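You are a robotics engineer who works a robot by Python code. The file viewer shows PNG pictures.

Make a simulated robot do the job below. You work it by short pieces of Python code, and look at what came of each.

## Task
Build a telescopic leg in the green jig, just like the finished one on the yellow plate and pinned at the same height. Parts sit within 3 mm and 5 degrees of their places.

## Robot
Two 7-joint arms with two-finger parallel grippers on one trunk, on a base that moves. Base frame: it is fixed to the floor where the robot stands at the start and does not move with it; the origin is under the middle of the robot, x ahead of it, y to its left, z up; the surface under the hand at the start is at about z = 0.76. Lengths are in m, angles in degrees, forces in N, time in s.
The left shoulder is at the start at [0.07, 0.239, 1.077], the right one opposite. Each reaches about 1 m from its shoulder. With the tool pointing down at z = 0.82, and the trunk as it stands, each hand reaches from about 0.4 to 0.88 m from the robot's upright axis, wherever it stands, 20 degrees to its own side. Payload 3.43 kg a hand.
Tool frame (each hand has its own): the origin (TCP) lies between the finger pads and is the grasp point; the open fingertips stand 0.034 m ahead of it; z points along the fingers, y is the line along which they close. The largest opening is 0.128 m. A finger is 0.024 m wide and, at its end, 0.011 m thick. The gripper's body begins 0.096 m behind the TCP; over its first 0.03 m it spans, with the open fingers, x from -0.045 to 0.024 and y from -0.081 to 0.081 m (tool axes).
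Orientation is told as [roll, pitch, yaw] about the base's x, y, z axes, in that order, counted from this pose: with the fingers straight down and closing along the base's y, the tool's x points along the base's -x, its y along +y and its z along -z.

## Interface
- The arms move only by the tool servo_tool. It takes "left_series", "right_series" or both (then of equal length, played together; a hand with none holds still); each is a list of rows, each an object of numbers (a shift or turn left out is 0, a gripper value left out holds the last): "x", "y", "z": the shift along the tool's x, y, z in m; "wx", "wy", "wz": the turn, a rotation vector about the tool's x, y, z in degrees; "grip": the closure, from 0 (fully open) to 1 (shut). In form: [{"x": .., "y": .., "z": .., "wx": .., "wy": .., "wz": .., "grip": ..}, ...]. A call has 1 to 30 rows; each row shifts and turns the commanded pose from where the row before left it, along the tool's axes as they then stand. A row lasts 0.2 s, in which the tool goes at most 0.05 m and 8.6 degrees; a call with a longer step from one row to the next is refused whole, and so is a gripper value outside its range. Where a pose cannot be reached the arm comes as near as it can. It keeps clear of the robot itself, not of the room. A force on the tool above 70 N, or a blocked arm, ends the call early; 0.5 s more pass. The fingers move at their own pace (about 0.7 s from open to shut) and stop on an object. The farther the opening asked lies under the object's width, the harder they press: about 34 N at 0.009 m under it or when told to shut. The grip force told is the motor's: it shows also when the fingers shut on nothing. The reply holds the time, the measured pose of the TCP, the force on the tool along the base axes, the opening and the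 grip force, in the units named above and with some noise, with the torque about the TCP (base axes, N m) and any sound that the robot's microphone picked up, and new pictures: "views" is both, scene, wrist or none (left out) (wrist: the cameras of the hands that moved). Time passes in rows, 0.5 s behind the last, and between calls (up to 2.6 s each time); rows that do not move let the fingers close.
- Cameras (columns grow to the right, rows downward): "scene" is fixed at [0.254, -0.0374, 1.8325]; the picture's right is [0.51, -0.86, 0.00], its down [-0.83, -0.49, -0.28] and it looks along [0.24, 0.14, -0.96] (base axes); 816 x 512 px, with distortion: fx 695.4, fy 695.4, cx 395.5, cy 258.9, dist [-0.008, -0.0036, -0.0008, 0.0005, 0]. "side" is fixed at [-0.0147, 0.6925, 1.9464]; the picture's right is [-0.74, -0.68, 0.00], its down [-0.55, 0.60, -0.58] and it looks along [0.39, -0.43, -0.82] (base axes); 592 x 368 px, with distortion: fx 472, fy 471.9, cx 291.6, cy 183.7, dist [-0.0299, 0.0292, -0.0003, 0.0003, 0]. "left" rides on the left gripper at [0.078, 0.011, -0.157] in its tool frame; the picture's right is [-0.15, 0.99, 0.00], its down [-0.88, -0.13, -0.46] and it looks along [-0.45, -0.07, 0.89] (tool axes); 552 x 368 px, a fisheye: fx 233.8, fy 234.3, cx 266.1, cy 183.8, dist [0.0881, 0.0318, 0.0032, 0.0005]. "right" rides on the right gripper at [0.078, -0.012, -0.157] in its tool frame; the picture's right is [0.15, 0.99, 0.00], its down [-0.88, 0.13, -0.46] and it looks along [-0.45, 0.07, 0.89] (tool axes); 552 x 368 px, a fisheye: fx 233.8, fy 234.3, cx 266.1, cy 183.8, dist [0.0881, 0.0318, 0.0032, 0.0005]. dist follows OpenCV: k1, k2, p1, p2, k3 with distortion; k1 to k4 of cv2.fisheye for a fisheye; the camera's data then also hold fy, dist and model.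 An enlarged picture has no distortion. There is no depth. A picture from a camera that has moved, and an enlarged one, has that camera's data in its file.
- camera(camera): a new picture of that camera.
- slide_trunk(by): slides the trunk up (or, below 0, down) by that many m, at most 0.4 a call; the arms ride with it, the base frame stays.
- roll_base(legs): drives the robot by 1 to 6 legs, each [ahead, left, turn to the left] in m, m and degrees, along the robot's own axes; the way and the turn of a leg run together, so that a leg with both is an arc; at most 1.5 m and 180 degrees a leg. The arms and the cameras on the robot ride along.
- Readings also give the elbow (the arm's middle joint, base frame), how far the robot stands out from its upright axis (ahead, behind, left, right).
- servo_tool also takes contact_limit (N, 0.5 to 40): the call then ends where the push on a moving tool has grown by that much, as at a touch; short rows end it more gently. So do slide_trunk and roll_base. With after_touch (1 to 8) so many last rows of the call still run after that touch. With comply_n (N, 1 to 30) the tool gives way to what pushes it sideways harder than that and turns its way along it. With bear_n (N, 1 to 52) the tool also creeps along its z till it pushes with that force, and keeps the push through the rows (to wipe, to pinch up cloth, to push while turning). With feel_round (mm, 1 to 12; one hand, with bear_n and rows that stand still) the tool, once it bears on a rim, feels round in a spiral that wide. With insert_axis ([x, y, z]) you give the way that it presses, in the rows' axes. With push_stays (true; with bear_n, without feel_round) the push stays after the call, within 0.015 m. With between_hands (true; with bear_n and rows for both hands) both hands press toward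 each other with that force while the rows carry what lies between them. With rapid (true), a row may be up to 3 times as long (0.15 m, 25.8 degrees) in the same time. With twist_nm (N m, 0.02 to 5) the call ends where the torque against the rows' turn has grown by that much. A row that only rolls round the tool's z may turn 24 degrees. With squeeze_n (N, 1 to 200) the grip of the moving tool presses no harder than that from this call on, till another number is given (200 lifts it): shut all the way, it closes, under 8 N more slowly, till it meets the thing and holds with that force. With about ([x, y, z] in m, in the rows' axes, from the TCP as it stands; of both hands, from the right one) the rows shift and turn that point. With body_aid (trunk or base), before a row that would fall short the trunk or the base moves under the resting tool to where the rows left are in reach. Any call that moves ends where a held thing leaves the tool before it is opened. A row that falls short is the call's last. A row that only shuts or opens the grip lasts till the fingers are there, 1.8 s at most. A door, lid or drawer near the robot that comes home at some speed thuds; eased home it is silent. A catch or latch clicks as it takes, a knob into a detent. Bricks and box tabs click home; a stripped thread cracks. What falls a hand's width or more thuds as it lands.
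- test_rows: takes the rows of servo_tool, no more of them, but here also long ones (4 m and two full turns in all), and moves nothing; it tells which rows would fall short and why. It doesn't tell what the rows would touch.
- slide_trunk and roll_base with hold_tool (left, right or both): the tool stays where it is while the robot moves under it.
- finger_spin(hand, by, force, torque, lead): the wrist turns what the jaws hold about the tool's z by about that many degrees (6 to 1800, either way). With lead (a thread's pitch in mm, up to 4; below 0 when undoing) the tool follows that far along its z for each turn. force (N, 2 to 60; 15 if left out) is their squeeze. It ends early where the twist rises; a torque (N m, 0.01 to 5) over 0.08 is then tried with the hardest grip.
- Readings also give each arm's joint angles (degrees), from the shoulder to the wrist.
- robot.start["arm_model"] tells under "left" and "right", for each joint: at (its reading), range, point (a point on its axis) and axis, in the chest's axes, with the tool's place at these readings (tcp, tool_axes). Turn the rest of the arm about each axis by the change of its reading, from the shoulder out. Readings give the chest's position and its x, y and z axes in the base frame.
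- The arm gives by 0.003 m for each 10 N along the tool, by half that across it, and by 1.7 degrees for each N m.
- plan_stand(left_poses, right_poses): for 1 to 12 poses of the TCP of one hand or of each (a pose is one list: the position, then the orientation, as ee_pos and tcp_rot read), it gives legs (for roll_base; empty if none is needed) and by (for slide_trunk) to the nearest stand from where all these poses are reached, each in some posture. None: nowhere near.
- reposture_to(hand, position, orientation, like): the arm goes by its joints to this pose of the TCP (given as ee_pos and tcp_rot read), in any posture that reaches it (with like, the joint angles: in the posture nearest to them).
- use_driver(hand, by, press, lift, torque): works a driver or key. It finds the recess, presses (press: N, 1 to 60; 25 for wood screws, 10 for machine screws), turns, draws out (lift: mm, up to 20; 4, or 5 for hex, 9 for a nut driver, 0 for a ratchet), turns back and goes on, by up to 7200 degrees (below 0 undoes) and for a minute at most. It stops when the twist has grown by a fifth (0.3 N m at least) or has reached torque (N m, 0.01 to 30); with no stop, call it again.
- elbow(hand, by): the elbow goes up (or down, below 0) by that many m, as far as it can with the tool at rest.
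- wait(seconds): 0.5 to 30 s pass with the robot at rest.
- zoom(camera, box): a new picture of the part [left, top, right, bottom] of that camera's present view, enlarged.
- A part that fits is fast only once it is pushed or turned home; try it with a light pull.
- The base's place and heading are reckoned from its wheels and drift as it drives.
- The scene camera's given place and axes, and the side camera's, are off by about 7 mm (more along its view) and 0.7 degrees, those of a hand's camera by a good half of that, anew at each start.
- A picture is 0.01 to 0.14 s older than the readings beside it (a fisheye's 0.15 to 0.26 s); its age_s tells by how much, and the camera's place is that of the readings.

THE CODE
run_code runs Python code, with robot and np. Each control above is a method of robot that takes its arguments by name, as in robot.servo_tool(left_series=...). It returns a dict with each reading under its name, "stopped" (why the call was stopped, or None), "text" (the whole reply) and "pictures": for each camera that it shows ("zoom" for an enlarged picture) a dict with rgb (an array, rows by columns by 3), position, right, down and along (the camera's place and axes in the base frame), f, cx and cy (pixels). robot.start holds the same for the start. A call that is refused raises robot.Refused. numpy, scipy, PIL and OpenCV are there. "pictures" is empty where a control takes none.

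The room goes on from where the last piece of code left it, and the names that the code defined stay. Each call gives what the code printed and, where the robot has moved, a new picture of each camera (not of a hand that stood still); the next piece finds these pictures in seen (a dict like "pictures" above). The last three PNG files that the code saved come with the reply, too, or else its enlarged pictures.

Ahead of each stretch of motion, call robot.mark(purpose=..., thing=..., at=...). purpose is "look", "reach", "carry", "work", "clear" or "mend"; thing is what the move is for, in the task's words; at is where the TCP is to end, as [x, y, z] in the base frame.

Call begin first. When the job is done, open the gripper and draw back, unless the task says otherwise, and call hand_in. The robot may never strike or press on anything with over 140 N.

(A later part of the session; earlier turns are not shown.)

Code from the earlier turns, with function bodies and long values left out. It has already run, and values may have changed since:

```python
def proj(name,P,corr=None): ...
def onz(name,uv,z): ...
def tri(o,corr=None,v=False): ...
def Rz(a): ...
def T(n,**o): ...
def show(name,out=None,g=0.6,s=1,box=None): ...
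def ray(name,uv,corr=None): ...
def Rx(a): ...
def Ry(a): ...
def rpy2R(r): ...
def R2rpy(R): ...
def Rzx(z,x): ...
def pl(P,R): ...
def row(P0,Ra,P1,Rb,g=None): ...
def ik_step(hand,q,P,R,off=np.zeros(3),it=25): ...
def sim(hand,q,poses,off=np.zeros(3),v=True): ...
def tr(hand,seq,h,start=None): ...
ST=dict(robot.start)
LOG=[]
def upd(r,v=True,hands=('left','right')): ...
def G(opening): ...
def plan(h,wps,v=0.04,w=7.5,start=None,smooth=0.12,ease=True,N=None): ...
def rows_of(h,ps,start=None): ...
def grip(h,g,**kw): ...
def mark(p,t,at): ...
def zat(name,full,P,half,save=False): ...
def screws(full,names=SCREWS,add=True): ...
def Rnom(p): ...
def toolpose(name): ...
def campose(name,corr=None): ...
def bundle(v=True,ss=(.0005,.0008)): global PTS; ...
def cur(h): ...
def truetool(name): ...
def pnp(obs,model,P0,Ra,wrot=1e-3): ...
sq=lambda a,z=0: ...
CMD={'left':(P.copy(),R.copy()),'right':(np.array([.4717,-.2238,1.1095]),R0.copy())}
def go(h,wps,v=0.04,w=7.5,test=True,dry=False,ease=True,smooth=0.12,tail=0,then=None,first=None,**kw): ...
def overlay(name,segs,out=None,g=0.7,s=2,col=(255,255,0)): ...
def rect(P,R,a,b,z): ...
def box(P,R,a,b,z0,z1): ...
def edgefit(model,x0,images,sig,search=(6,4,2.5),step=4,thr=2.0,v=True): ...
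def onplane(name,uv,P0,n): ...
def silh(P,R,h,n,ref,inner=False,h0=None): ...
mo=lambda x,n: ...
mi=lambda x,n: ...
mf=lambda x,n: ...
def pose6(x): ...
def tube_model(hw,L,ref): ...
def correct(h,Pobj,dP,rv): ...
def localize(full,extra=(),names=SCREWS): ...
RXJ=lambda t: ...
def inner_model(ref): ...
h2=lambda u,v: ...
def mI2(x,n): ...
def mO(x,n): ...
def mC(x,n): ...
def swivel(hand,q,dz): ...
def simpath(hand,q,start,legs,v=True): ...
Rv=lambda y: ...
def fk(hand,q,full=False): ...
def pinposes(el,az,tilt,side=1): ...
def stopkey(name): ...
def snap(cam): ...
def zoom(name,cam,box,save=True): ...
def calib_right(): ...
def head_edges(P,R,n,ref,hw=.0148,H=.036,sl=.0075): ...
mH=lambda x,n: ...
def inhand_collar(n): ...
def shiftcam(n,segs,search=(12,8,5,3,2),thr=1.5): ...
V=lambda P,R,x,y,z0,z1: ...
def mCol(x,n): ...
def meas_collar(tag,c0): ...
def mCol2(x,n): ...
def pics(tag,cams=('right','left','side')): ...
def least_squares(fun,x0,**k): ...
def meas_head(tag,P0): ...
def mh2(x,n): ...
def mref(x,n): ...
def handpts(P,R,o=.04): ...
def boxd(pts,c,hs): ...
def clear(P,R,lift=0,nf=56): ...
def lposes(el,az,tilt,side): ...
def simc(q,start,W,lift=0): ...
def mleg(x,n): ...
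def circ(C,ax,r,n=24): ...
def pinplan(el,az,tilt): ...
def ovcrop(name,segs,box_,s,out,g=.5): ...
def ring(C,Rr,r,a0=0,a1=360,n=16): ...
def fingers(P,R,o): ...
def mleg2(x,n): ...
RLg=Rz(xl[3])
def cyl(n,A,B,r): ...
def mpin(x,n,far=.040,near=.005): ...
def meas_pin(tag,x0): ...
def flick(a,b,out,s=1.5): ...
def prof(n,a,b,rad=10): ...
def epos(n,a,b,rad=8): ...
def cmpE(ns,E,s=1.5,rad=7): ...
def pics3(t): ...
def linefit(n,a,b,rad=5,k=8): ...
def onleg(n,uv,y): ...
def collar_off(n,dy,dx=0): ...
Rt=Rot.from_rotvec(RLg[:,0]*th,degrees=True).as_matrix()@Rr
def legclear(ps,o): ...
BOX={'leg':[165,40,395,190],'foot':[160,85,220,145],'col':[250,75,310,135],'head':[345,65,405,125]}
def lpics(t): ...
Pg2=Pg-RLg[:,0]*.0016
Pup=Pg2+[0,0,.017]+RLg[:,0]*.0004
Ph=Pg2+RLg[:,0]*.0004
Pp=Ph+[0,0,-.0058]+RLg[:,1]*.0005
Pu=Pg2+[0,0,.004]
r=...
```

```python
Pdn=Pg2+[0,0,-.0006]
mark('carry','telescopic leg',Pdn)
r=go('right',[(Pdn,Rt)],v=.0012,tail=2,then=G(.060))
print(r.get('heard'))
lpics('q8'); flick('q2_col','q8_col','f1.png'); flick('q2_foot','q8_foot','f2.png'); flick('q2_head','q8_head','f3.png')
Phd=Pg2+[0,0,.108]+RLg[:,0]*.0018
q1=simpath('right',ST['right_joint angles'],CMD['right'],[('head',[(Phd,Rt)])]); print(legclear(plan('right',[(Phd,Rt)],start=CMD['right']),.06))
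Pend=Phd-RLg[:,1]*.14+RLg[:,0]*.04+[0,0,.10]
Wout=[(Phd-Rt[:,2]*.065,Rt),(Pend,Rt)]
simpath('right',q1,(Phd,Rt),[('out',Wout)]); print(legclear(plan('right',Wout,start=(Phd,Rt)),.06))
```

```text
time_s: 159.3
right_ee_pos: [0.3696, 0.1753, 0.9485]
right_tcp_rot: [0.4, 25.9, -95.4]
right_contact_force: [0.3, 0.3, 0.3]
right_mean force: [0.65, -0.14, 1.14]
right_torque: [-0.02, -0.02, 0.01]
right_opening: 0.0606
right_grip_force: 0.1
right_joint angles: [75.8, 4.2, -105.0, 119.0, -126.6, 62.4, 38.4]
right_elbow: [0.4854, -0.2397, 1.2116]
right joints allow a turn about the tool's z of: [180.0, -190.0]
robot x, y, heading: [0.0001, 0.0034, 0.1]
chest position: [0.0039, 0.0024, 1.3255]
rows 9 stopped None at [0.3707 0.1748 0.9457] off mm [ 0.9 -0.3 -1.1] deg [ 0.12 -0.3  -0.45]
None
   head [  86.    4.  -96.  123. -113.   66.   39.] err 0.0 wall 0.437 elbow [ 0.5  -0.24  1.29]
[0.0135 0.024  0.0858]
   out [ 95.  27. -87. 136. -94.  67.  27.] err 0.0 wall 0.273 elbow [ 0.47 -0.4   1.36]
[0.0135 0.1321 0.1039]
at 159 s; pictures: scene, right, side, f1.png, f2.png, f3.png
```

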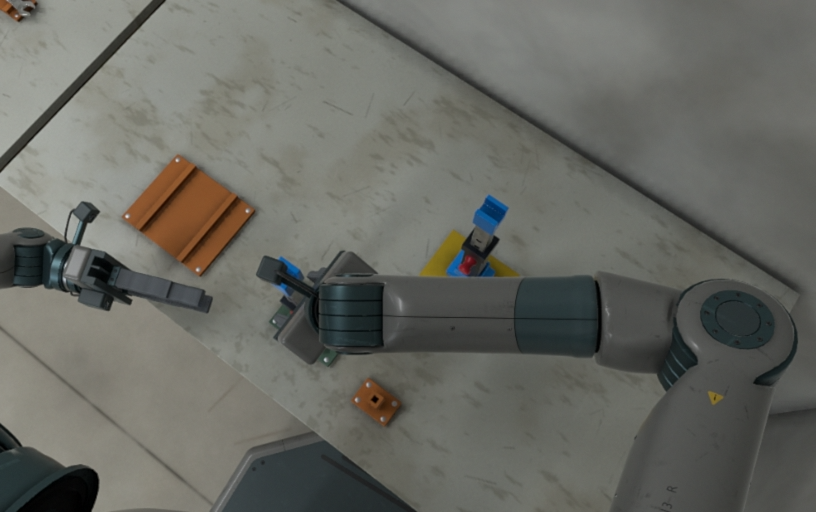

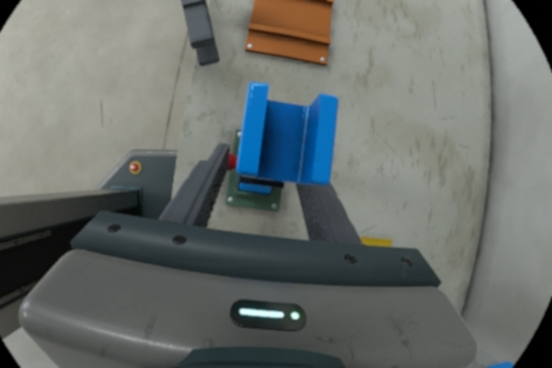

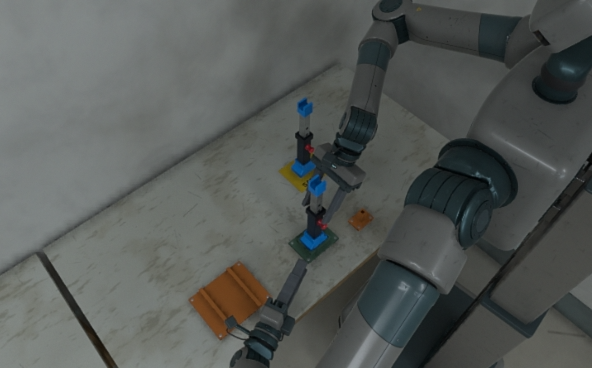

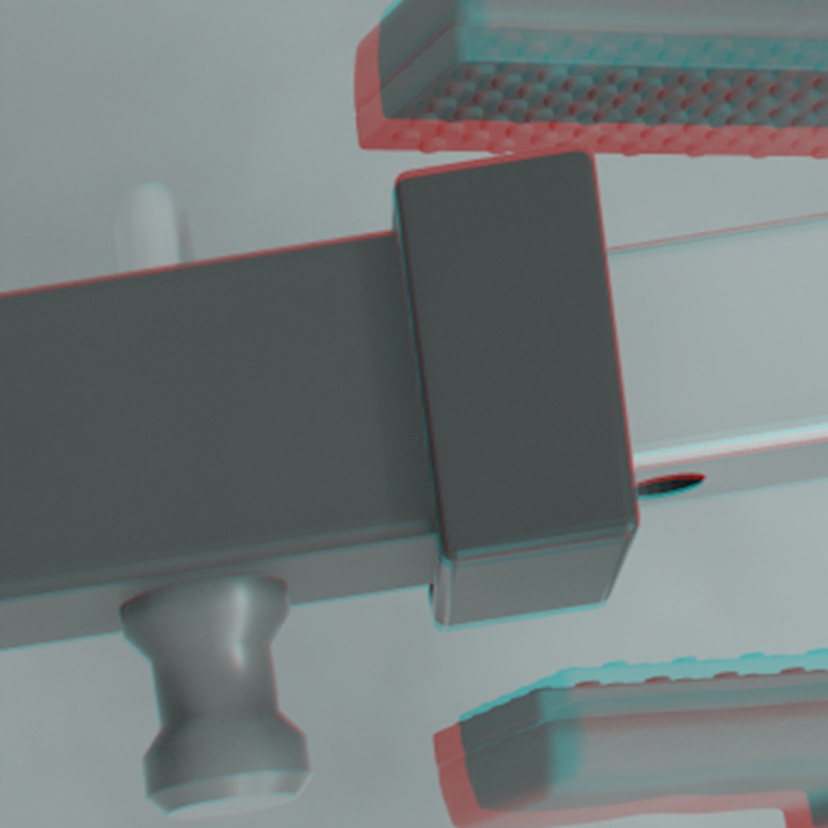

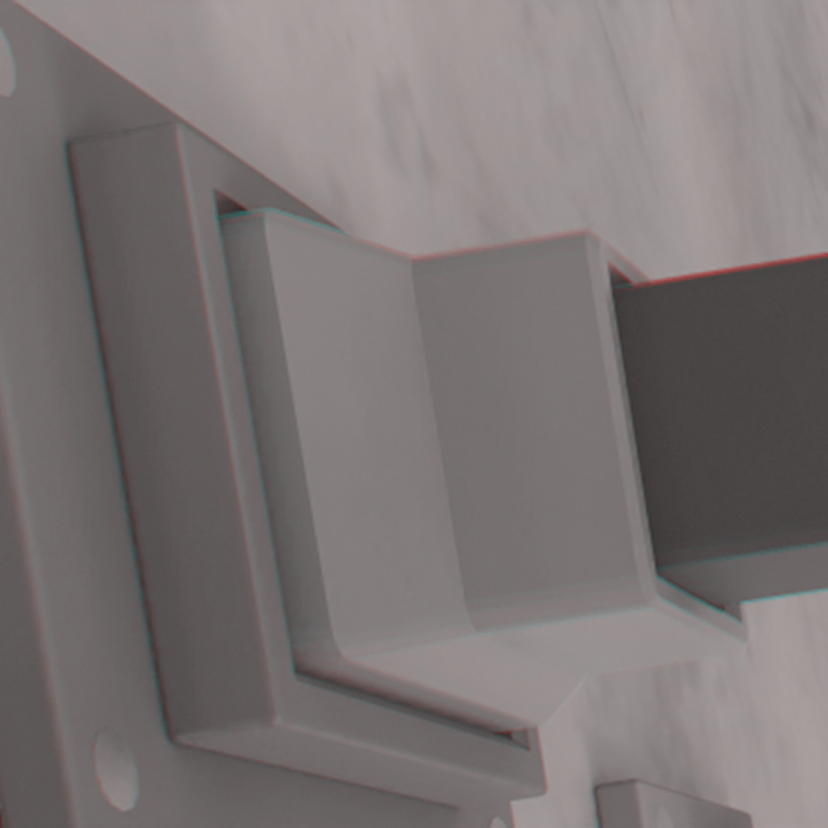

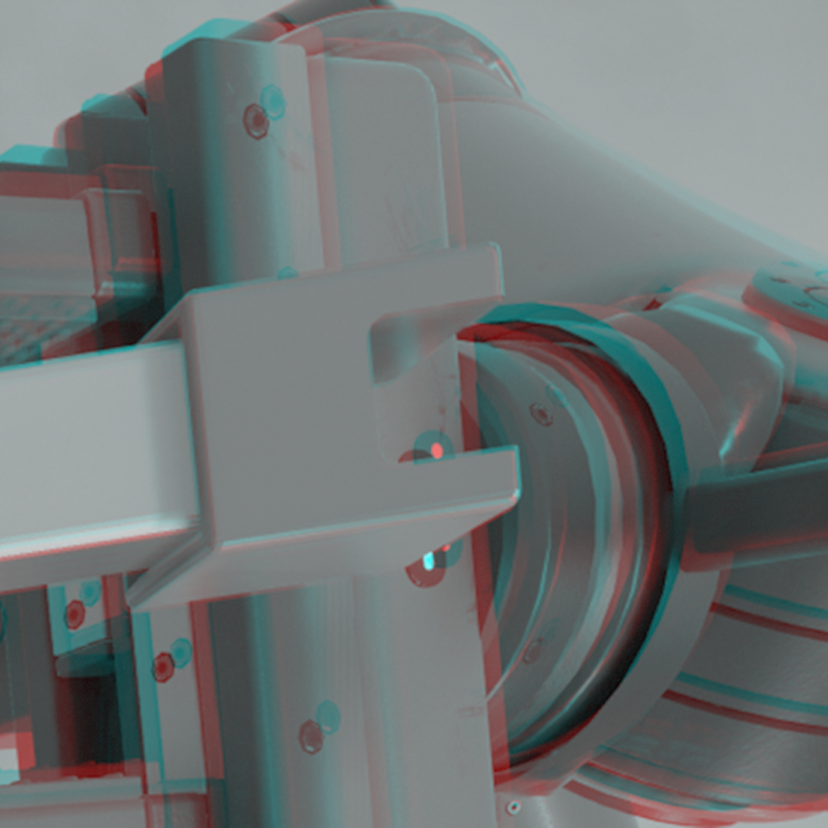

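```python
Phd=Pg2+[0,0,.108]+RLg[:,0]*.003
mark('reach','blue fork head',Phd)
r=go('right',[(Phd,Rt,G(.048))],v=.022,tail=1)
zoom('q9_r','right',[205,100,325,220],False); show('q9_r',g=.5,s=1.5)
zoom('q9_head','left',BOX['head'],False); show('q9_head',g=.5,s=1.5)
```

```text
time_s: 161.1
right_ee_pos: [0.3728, 0.1742, 1.0567]
right_tcp_rot: [0.3, 25.8, -95.5]
right_contact_force: [0.5, 1.0, -0.7]
right_torque: [0.02, 0.0, 0.01]
right_opening: 0.0485
right_grip_force: 0.0
right_joint angles: [85.9, 4.2, -95.9, 123.9, -113.3, 66.7, 39.4]
right_elbow: [0.5013, -0.2381, 1.2907]
right joints allow a turn about the tool's z of: [160.0, -270.0]
robot x, y, heading: [0.0001, 0.0034, 0.1]
chest position: [0.004, 0.0024, 1.3258]
rows 8 stopped None at [0.3747 0.1722 1.0558] off mm [ 1.9 -2.6  0.4] deg [-0.05 -0.16 -0.45]
at 161 s; pictures: scene, right, side, q9_r.png, q9_head.png
```

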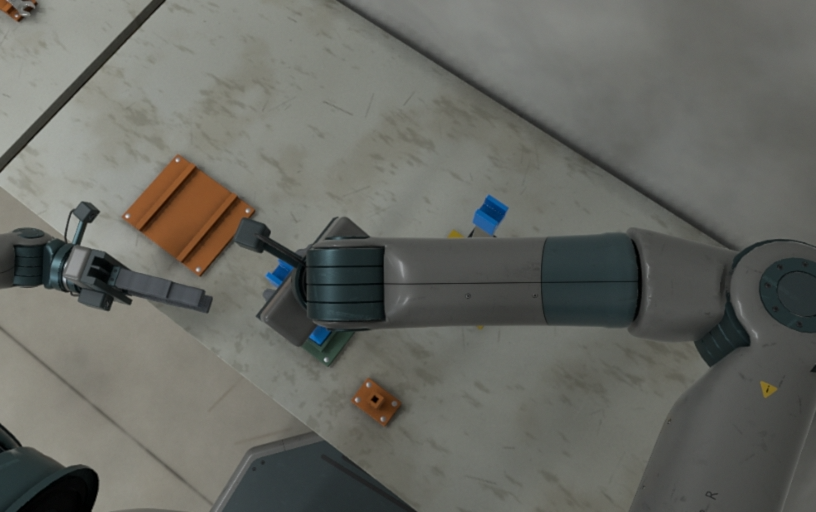

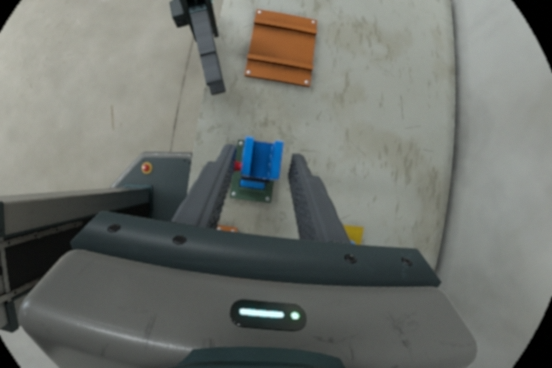

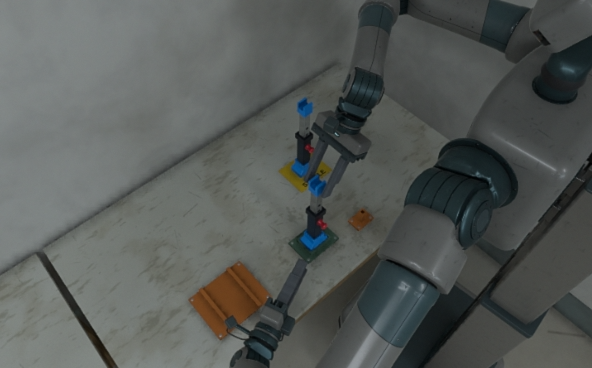

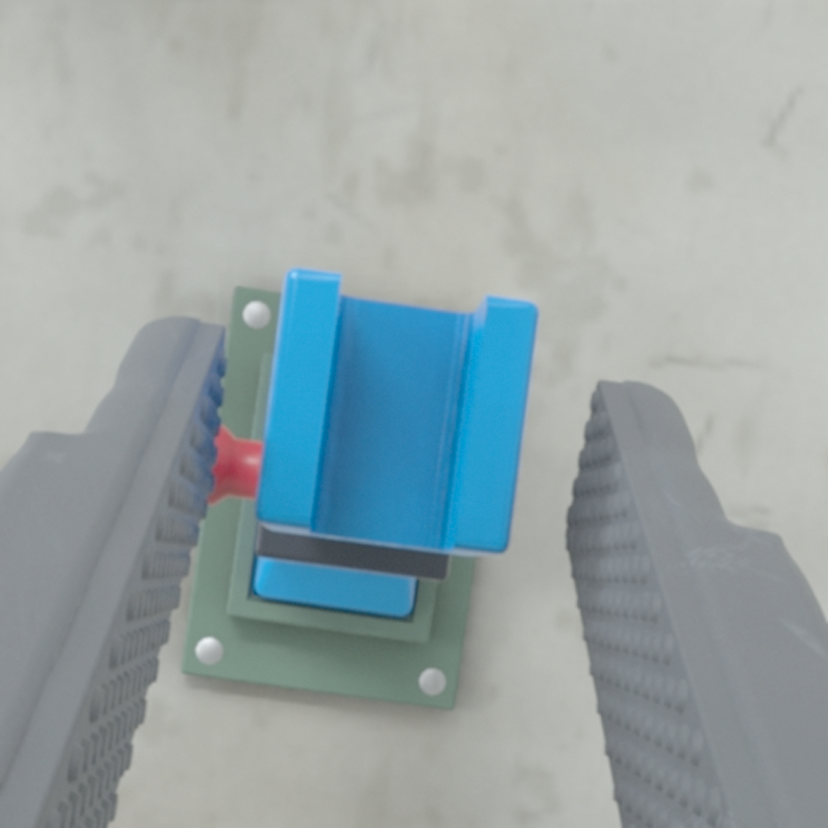

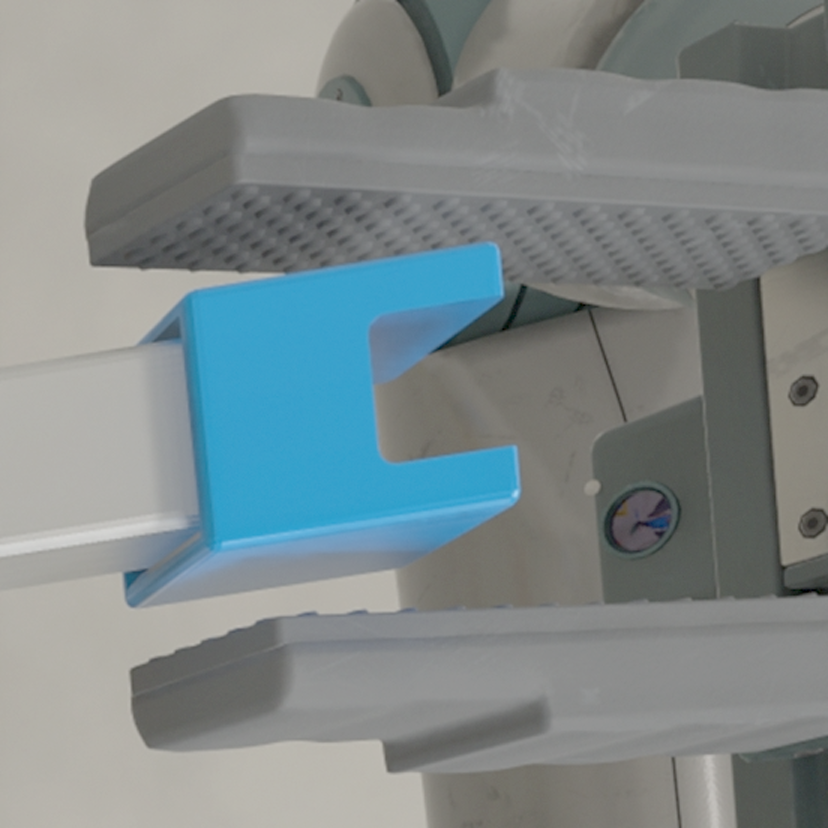

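```python
Phd2=Phd-RLg[:,0]*.002
mark('reach','blue fork head',Phd2)
r=go('right',[(Phd2,Rt,G(.036))],v=.001,tail=1,then=1.0); print(r.get('heard'))
if not r.get('heard') and np.linalg.norm(r['right_contact_force'])<4:
    Pu=Phd2+[0,0,.005]
    mark('work','blue fork head',Pu)
    r=go('right',[(Pu,Rt)],v=.0007,tail=3,contact_limit=9,ease=False); print(r.get('heard'))
lpics('q10'); flick('q8_col','q10_col','f1.png'); flick('q8_foot','q10_foot','f2.png'); flick('q8_head','q10_head','f3.png')
```

```text
time_s: 163.0
right_ee_pos: [0.3711, 0.1752, 1.0564]
right_tcp_rot: [0.5, 25.6, -95.5]
right_contact_force: [-0.3, -0.3, -0.1]
right_mean force: [-0.16, -0.07, 0.01]
right_torque: [-0.06, 0.04, 0.04]
right_opening: 0.0297
right_grip_force: 34.1
right_joint angles: [85.9, 3.9, -95.9, 124.0, -113.5, 67.0, 39.8]
right_elbow: [0.4998, -0.2368, 1.2932]
right joints allow a turn about the tool's z of: [160.0, -270.0]
robot x, y, heading: [0.0001, 0.0034, 0.1]
chest position: [0.0039, 0.0023, 1.3258]
rows 6 stopped None at [0.3711 0.1743 1.0567] off mm [ 0.3 -0.7  1.3] deg [-0.08 -0.36 -0.45]
None
time_s: 165.4
right_ee_pos: [0.37, 0.1748, 1.0594]
right_tcp_rot: [0.5, 25.6, -95.5]
right_contact_force: [0.7, -0.2, -4.9]
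right_mean force: [-0.37, -0.35, -5.46]
right_torque: [-0.08, 0.01, 0.0]
right_opening: 0.0297
right_grip_force: 33.6
right_joint angles: [86.1, 3.8, -95.6, 124.3, -113.3, 67.3, 40.1]
right_elbow: [0.5001, -0.2369, 1.2932]
right joints allow a turn about the tool's z of: [160.0, -270.0]
robot x, y, heading: [0.0001, 0.0034, 0.1]
chest position: [0.0044, 0.0026, 1.3258]
rows 11 stopped None at [0.3712 0.1734 1.0586] off mm [ 0.3 -1.6 -1.8] deg [-0.17 -0.32 -0.45]
None
at 165 s; pictures: scene, right, side, f1.png, f2.png, f3.png
```

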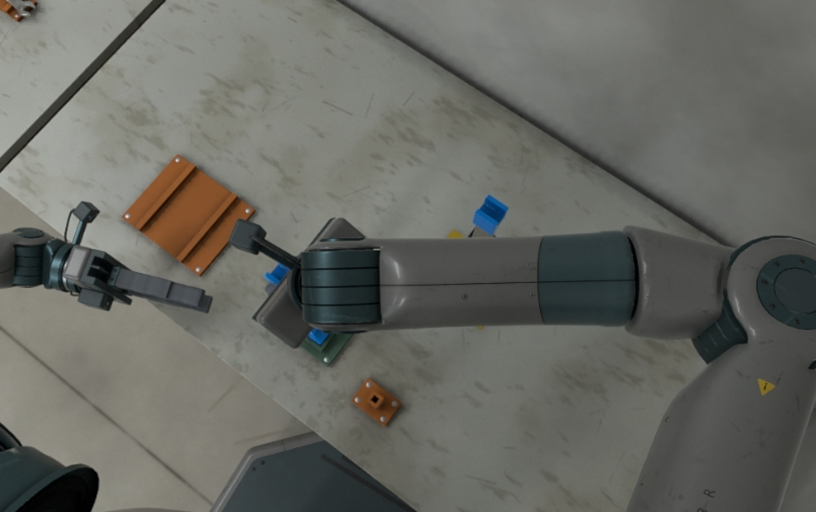

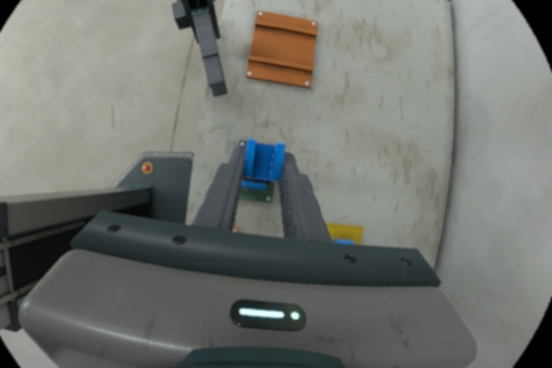

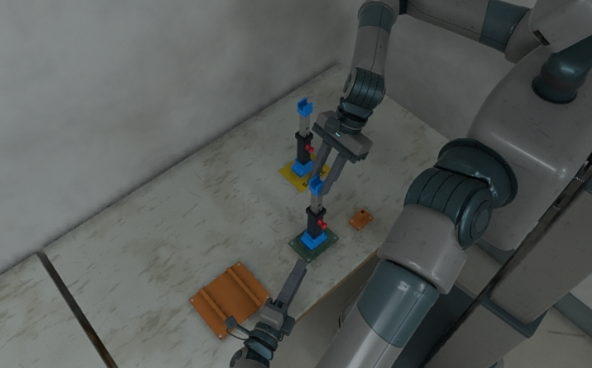

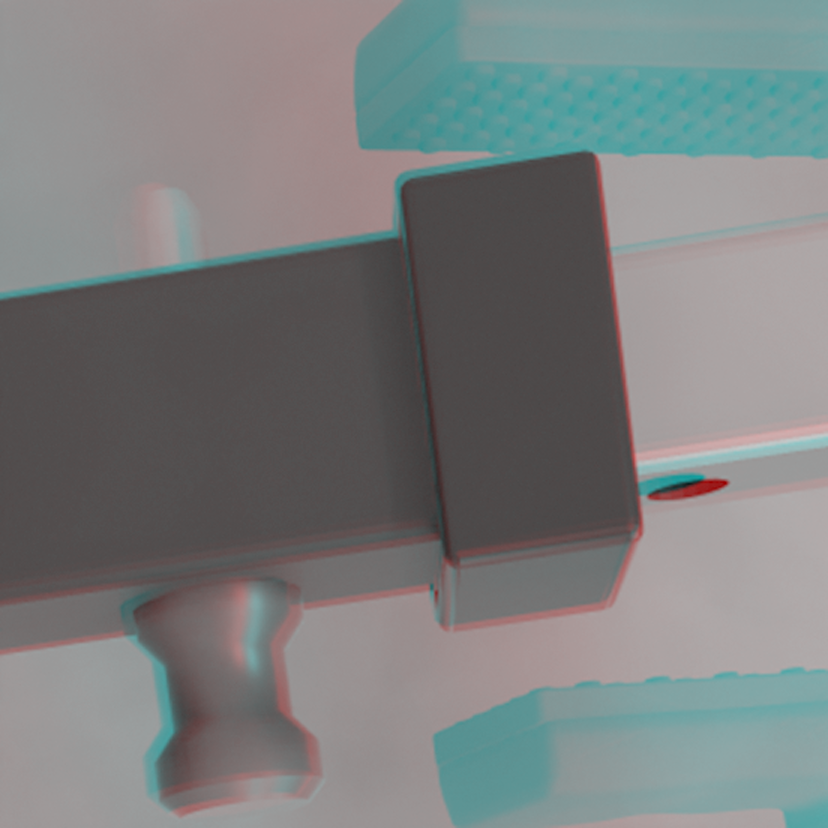

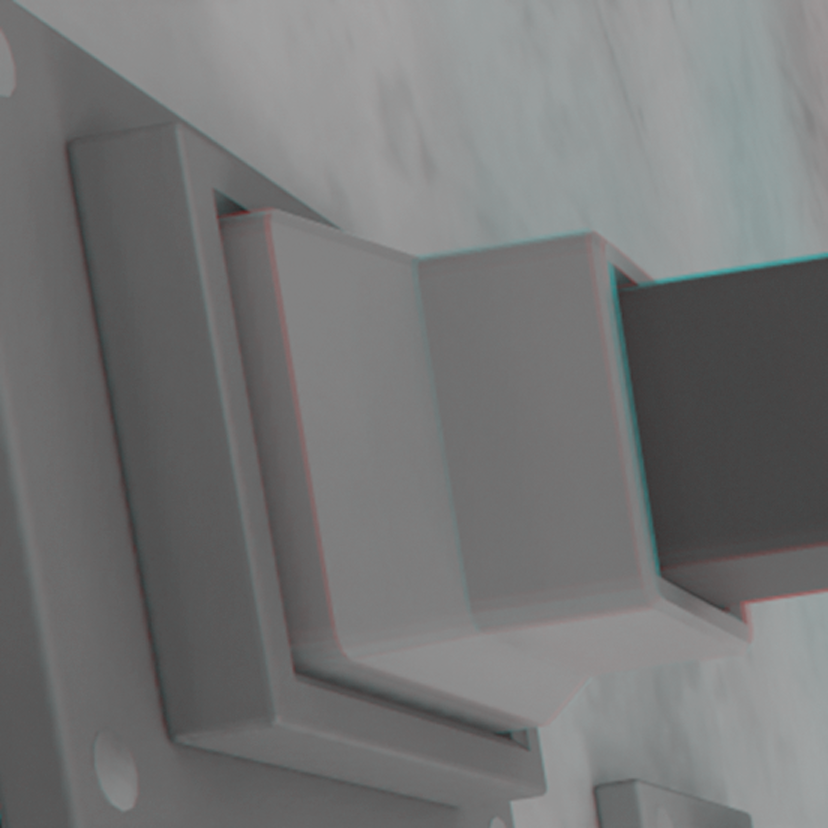

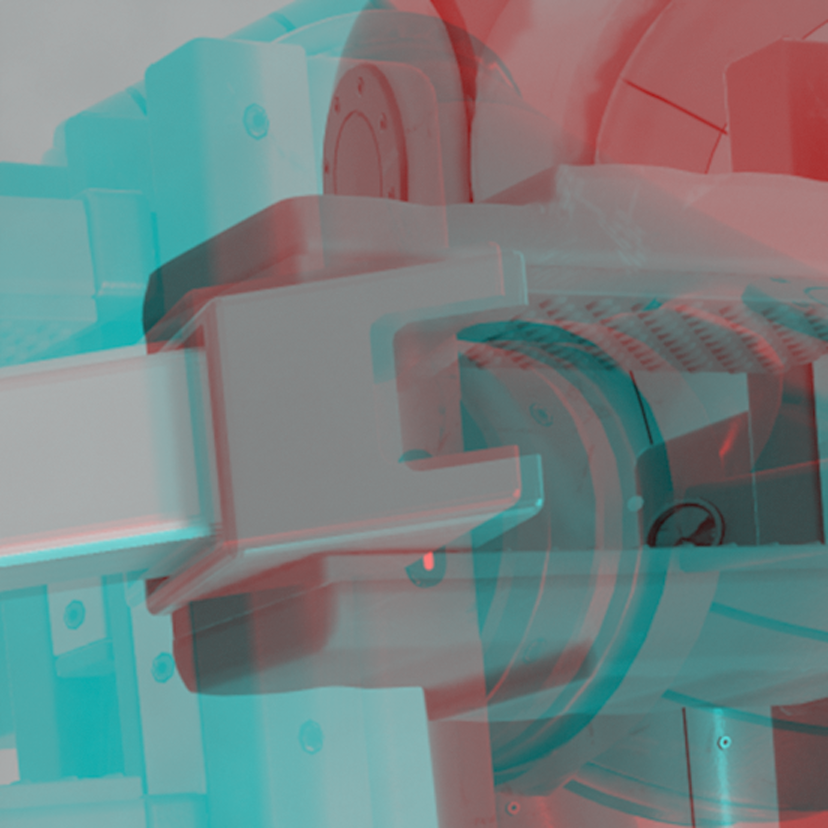

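```python
Pdn=Phd2+[0,0,-.0005]
mark('carry','telescopic leg',Pdn)
r=go('right',[(Pdn,Rt)],v=.0012,tail=2,then=G(.07)); print(r.get('heard'))
Pend=Pdn-RLg[:,1]*.13+RLg[:,0]*.03+[0,0,.115]
Wout=[(Pdn-Rt[:,2]*.065,Rt),(Pend,Rt)]
print(legclear(plan('right',Wout,start=CMD['right']),.07)); simpath('right',ST['right_joint angles'],CMD['right'],[('out',Wout)])
mark('clear','telescopic leg',Pend)
r=go('right',Wout,v=.025,tail=1); print(r.get('heard'))
lpics('q11'); show('q11_leg',g=.55,s=2); show('q11_col',g=.5,s=1.5)
zoom('q11_side','side',[250,90,380,270],False); show('q11_side',g=.55,s=2.5)
```

```text
time_s: 167.8
right_ee_pos: [0.3704, 0.1732, 1.0558]
right_tcp_rot: [0.4, 25.6, -95.6]
right_contact_force: [0.0, -0.3, 0.2]
right_mean force: [-0.1, -0.21, 0.17]
right_torque: [-0.01, 0.0, -0.01]
right_opening: 0.0694
right_grip_force: 0.1
right_joint angles: [85.7, 4.0, -95.8, 124.0, -113.5, 67.1, 39.7]
right_elbow: [0.498, -0.2389, 1.2906]
right joints allow a turn about the tool's z of: [160.0, -270.0]
robot x, y, heading: [0.0001, 0.0034, 0.1]
chest position: [0.004, 0.0024, 1.3258]
rows 10 stopped None at [0.3721 0.1732 1.0551] off mm [ 1.3 -1.8  0.2] deg [-0.11 -0.15 -0.49]
None
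[0.0193 0.1313 0.1137]
   out [ 96.  25. -85. 136. -93.  68.  29.] err 0.0 wall 0.288 elbow [ 0.47 -0.38  1.37]
time_s: 170.3
right_ee_pos: [0.3849, 0.0414, 1.17]
right_tcp_rot: [0.4, 25.9, -95.5]
right_contact_force: [-0.3, -0.2, 0.5]
right_torque: [0.0, -0.01, 0.0]
right_opening: 0.0694
right_grip_force: 0.1
right_joint angles: [96.3, 24.4, -84.8, 136.9, -93.8, 68.7, 30.8]
right_elbow: [0.4722, -0.3889, 1.3713]
right joints allow a turn about the tool's z of: [140.0, -200.0]
robot x, y, heading: [0.0001, 0.0034, 0.1]
chest position: [0.0027, 0.0027, 1.3232]
rows 11 stopped None at [0.3865 0.0399 1.1688] off mm [-0.9 -2.7 -1.1] deg [ 0.06 -0.31 -0.6 ]
None
at 170 s; pictures: scene, right, side, q11_leg.png, q11_col.png, q11_side.png
```

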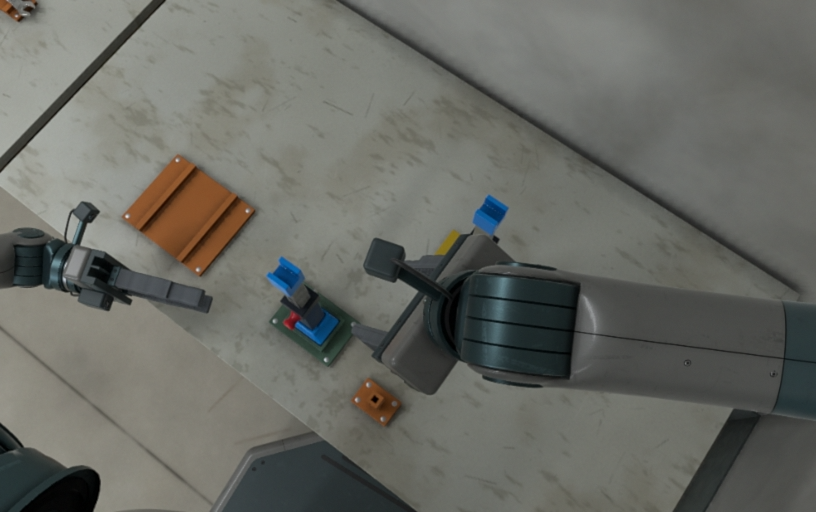

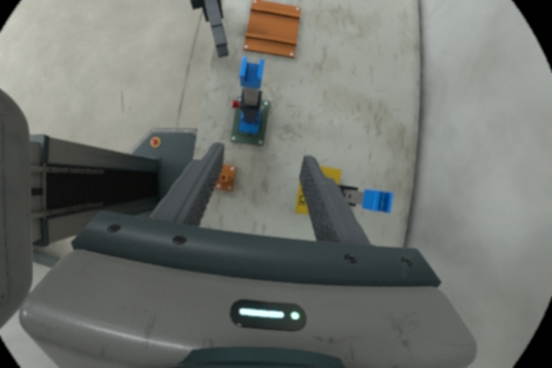

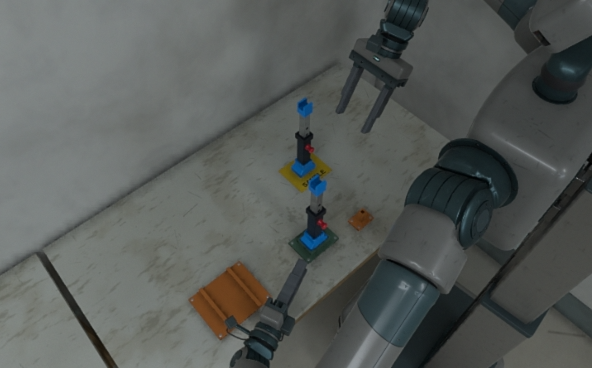

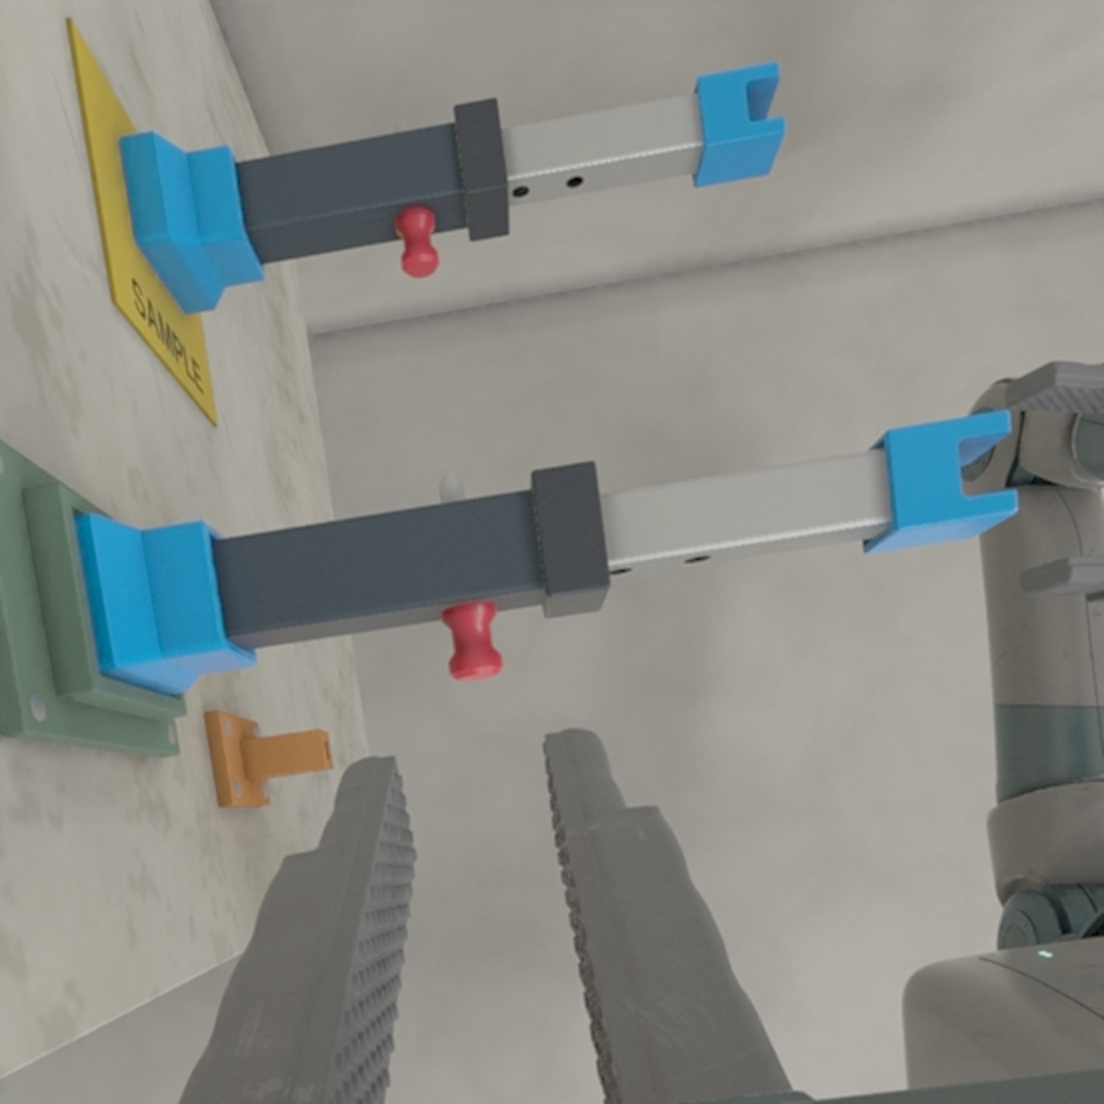

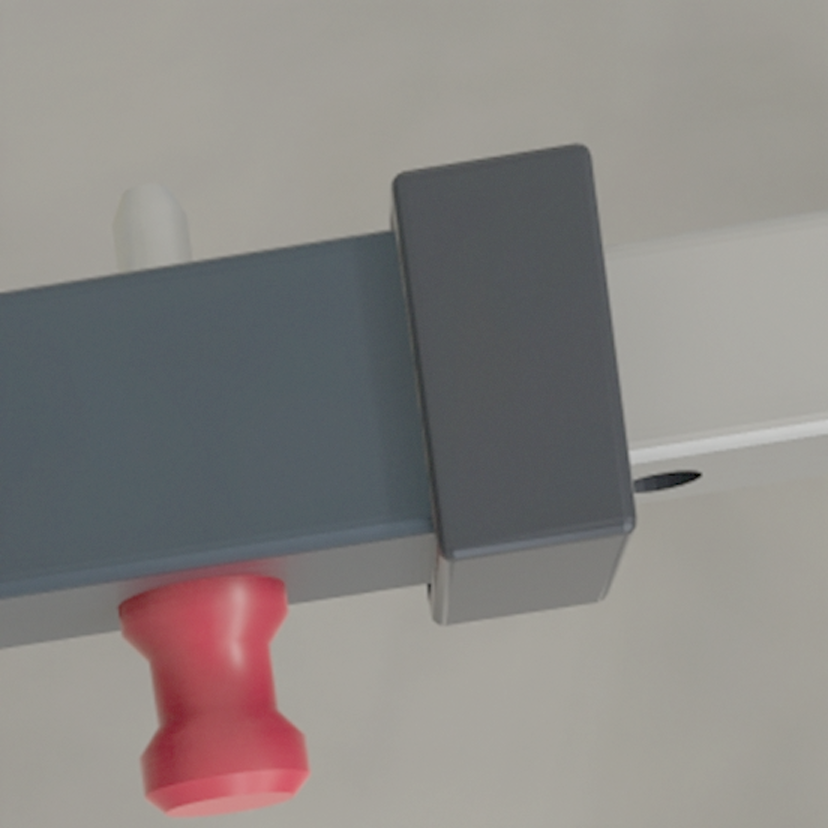

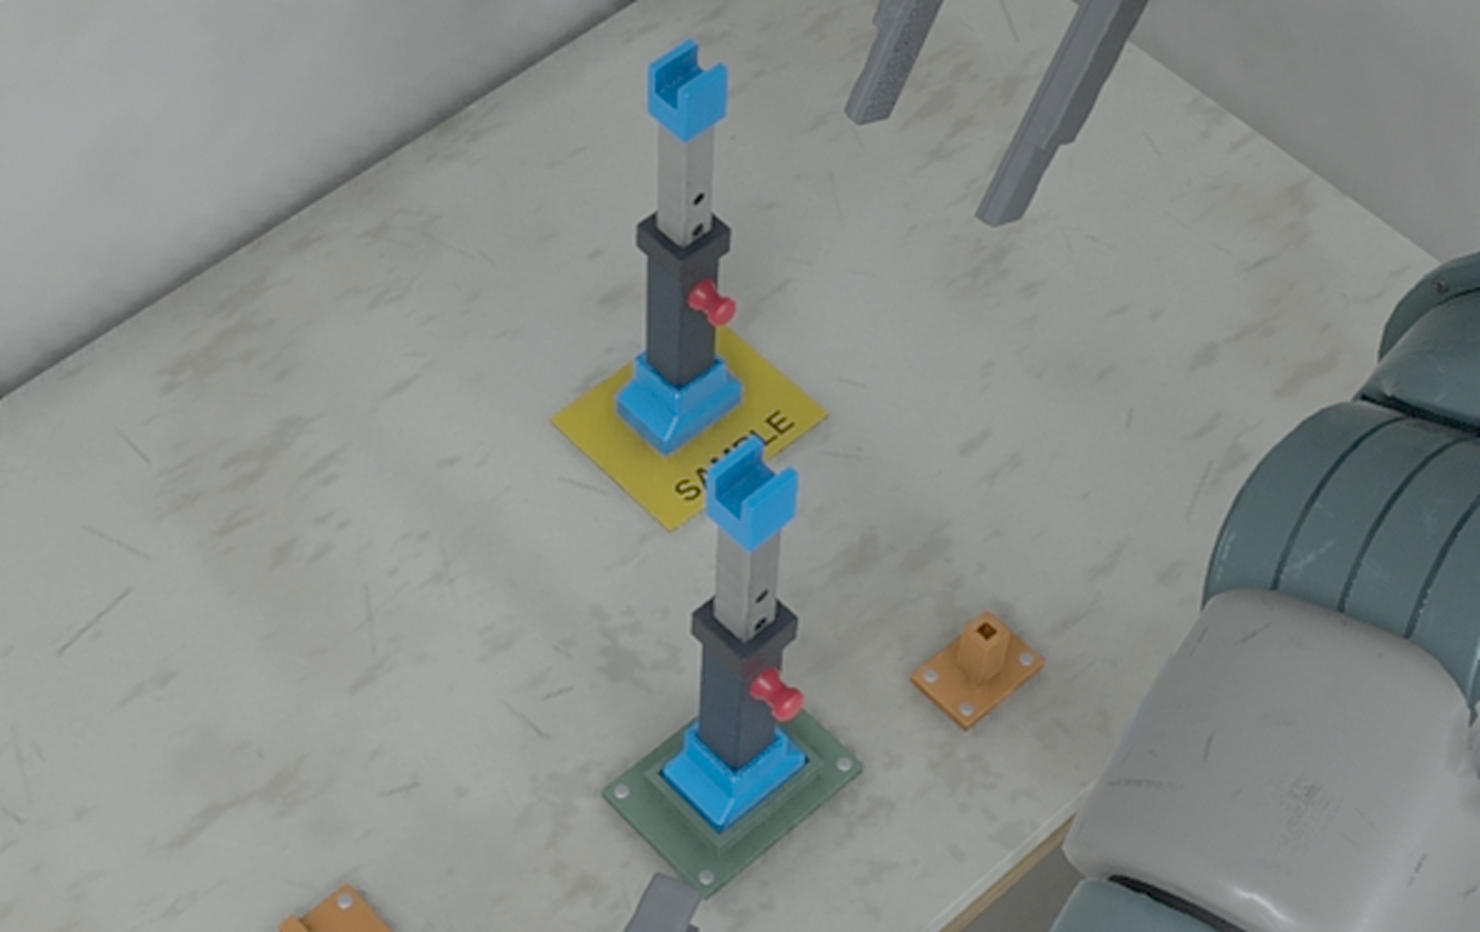

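```python
n='q11_leg'
def zz(C,uv,y):
    C=np.r_[C,0]; X=onplane(n,(np.array(uv)+.5)/2-.5,C+RLg[:,1]*y,RLg[:,1]); return (X-C)@RLg
built={'socket top':((207,524),.0195),'collar bottom':((531,471),.0188),'collar top':((595,463),.0188),'head bottom':((886,431),.0148),'head top':((1009,411),.0148),'pin':((468,611),0),'hole1':((620,571),0),'hole2':((697,559),0)}
samp={'socket top':((232,147),.0195),'collar bottom':((455,106),.0188),'collar top':((497,99),.0188),'head bottom':((697,78),.0148),'head top':((778,64),.0148),'pin':((416,222),0),'hole1':((520,191),0),'hole2':((574,182),0)}
b={k:zz([.3722,.1869],*v) for k,v in built.items()}; s={k:zz([.5635,.0155],*v) for k,v in samp.items()}
for k in b: print(k.ljust(14),'built %.1f sample %.1f'%((b[k][2]-b['socket top'][2])*1e3,(s[k][2]-s['socket top'][2])*1e3),np.round(b[k],4),np.round(s[k],4))
zoom('fin_scene','scene',[255,245,370,370],False); show('fin_scene',g=.55,s=1.5)
zoom('fin_r','right',[205,50,300,150],False); show('fin_r',g=.55,s=1.5)
```

```text
socket top     built 0.0 sample 0.0 [0.0182 0.0195 0.8163] [0.0183 0.0195 0.8113]
collar bottom  built 99.4 sample 100.1 [0.0185 0.0188 0.9156] [0.0184 0.0188 0.9114]
collar top     built 118.4 sample 118.7 [0.0178 0.0188 0.9347] [0.018  0.0188 0.9299]
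head bottom    built 204.8 sample 206.0 [0.0147 0.0148 1.0211] [0.014  0.0148 1.0172]
head top       built 240.4 sample 240.9 [0.0147 0.0148 1.0567] [0.0136 0.0148 1.0522]
pin            built 74.4 sample 75.7 [-0.0154 -0.      0.8906] [-0.0153 -0.      0.8869]
hole1          built 124.1 sample 124.8 [-0.0104 -0.      0.9404] [-0.0101  0.      0.9361]
hole2          built 148.6 sample 149.6 [-0.0104 -0.      0.9649] [-0.0104 -0.      0.9609]
at 170 s; pictures: fin_scene.png, fin_r.png
```

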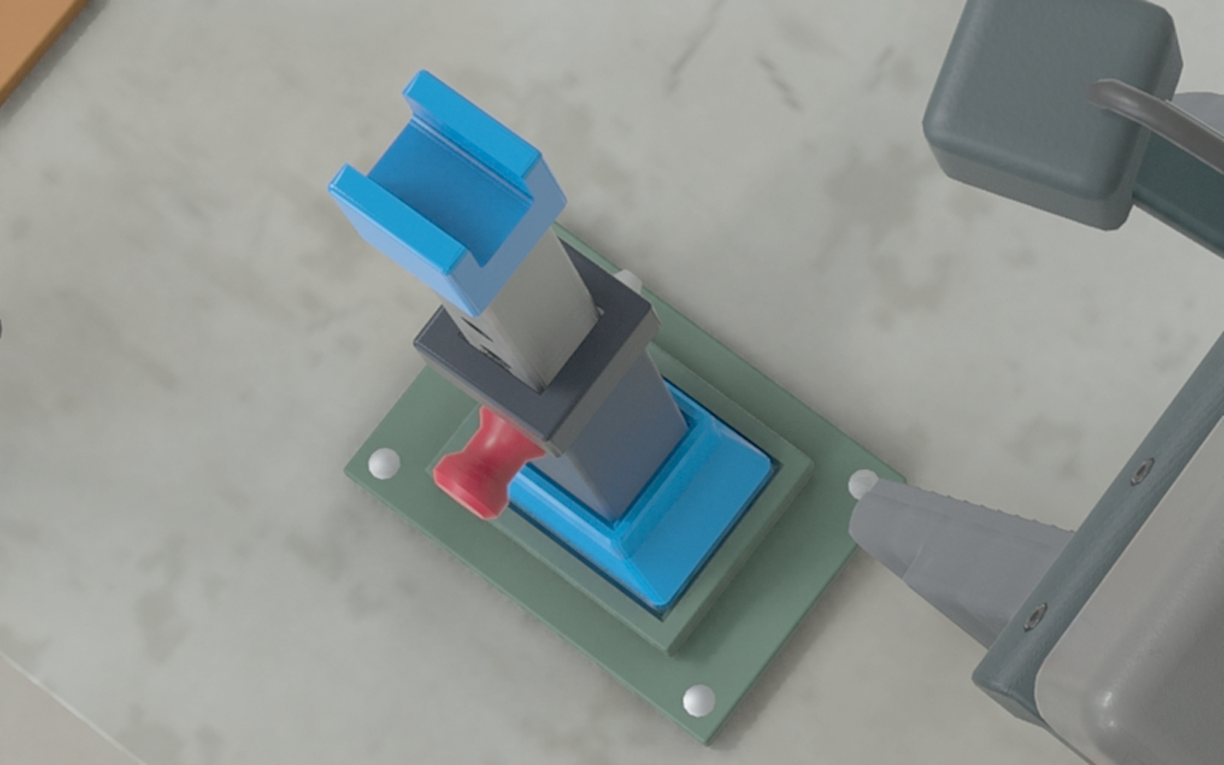

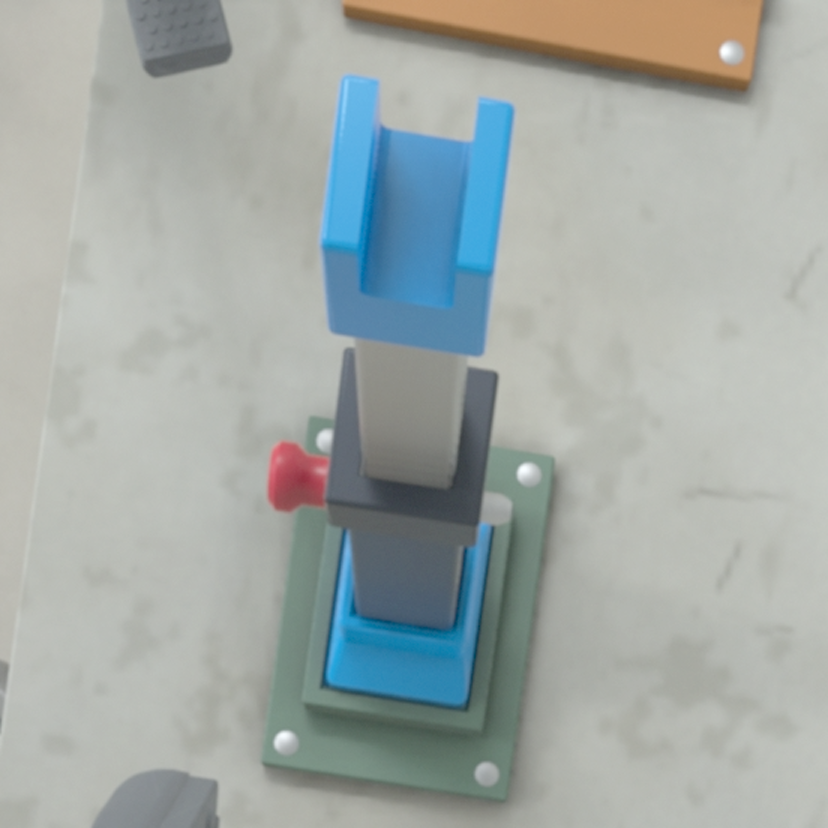

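Request:
hand_in()

```text
Handed in.
```

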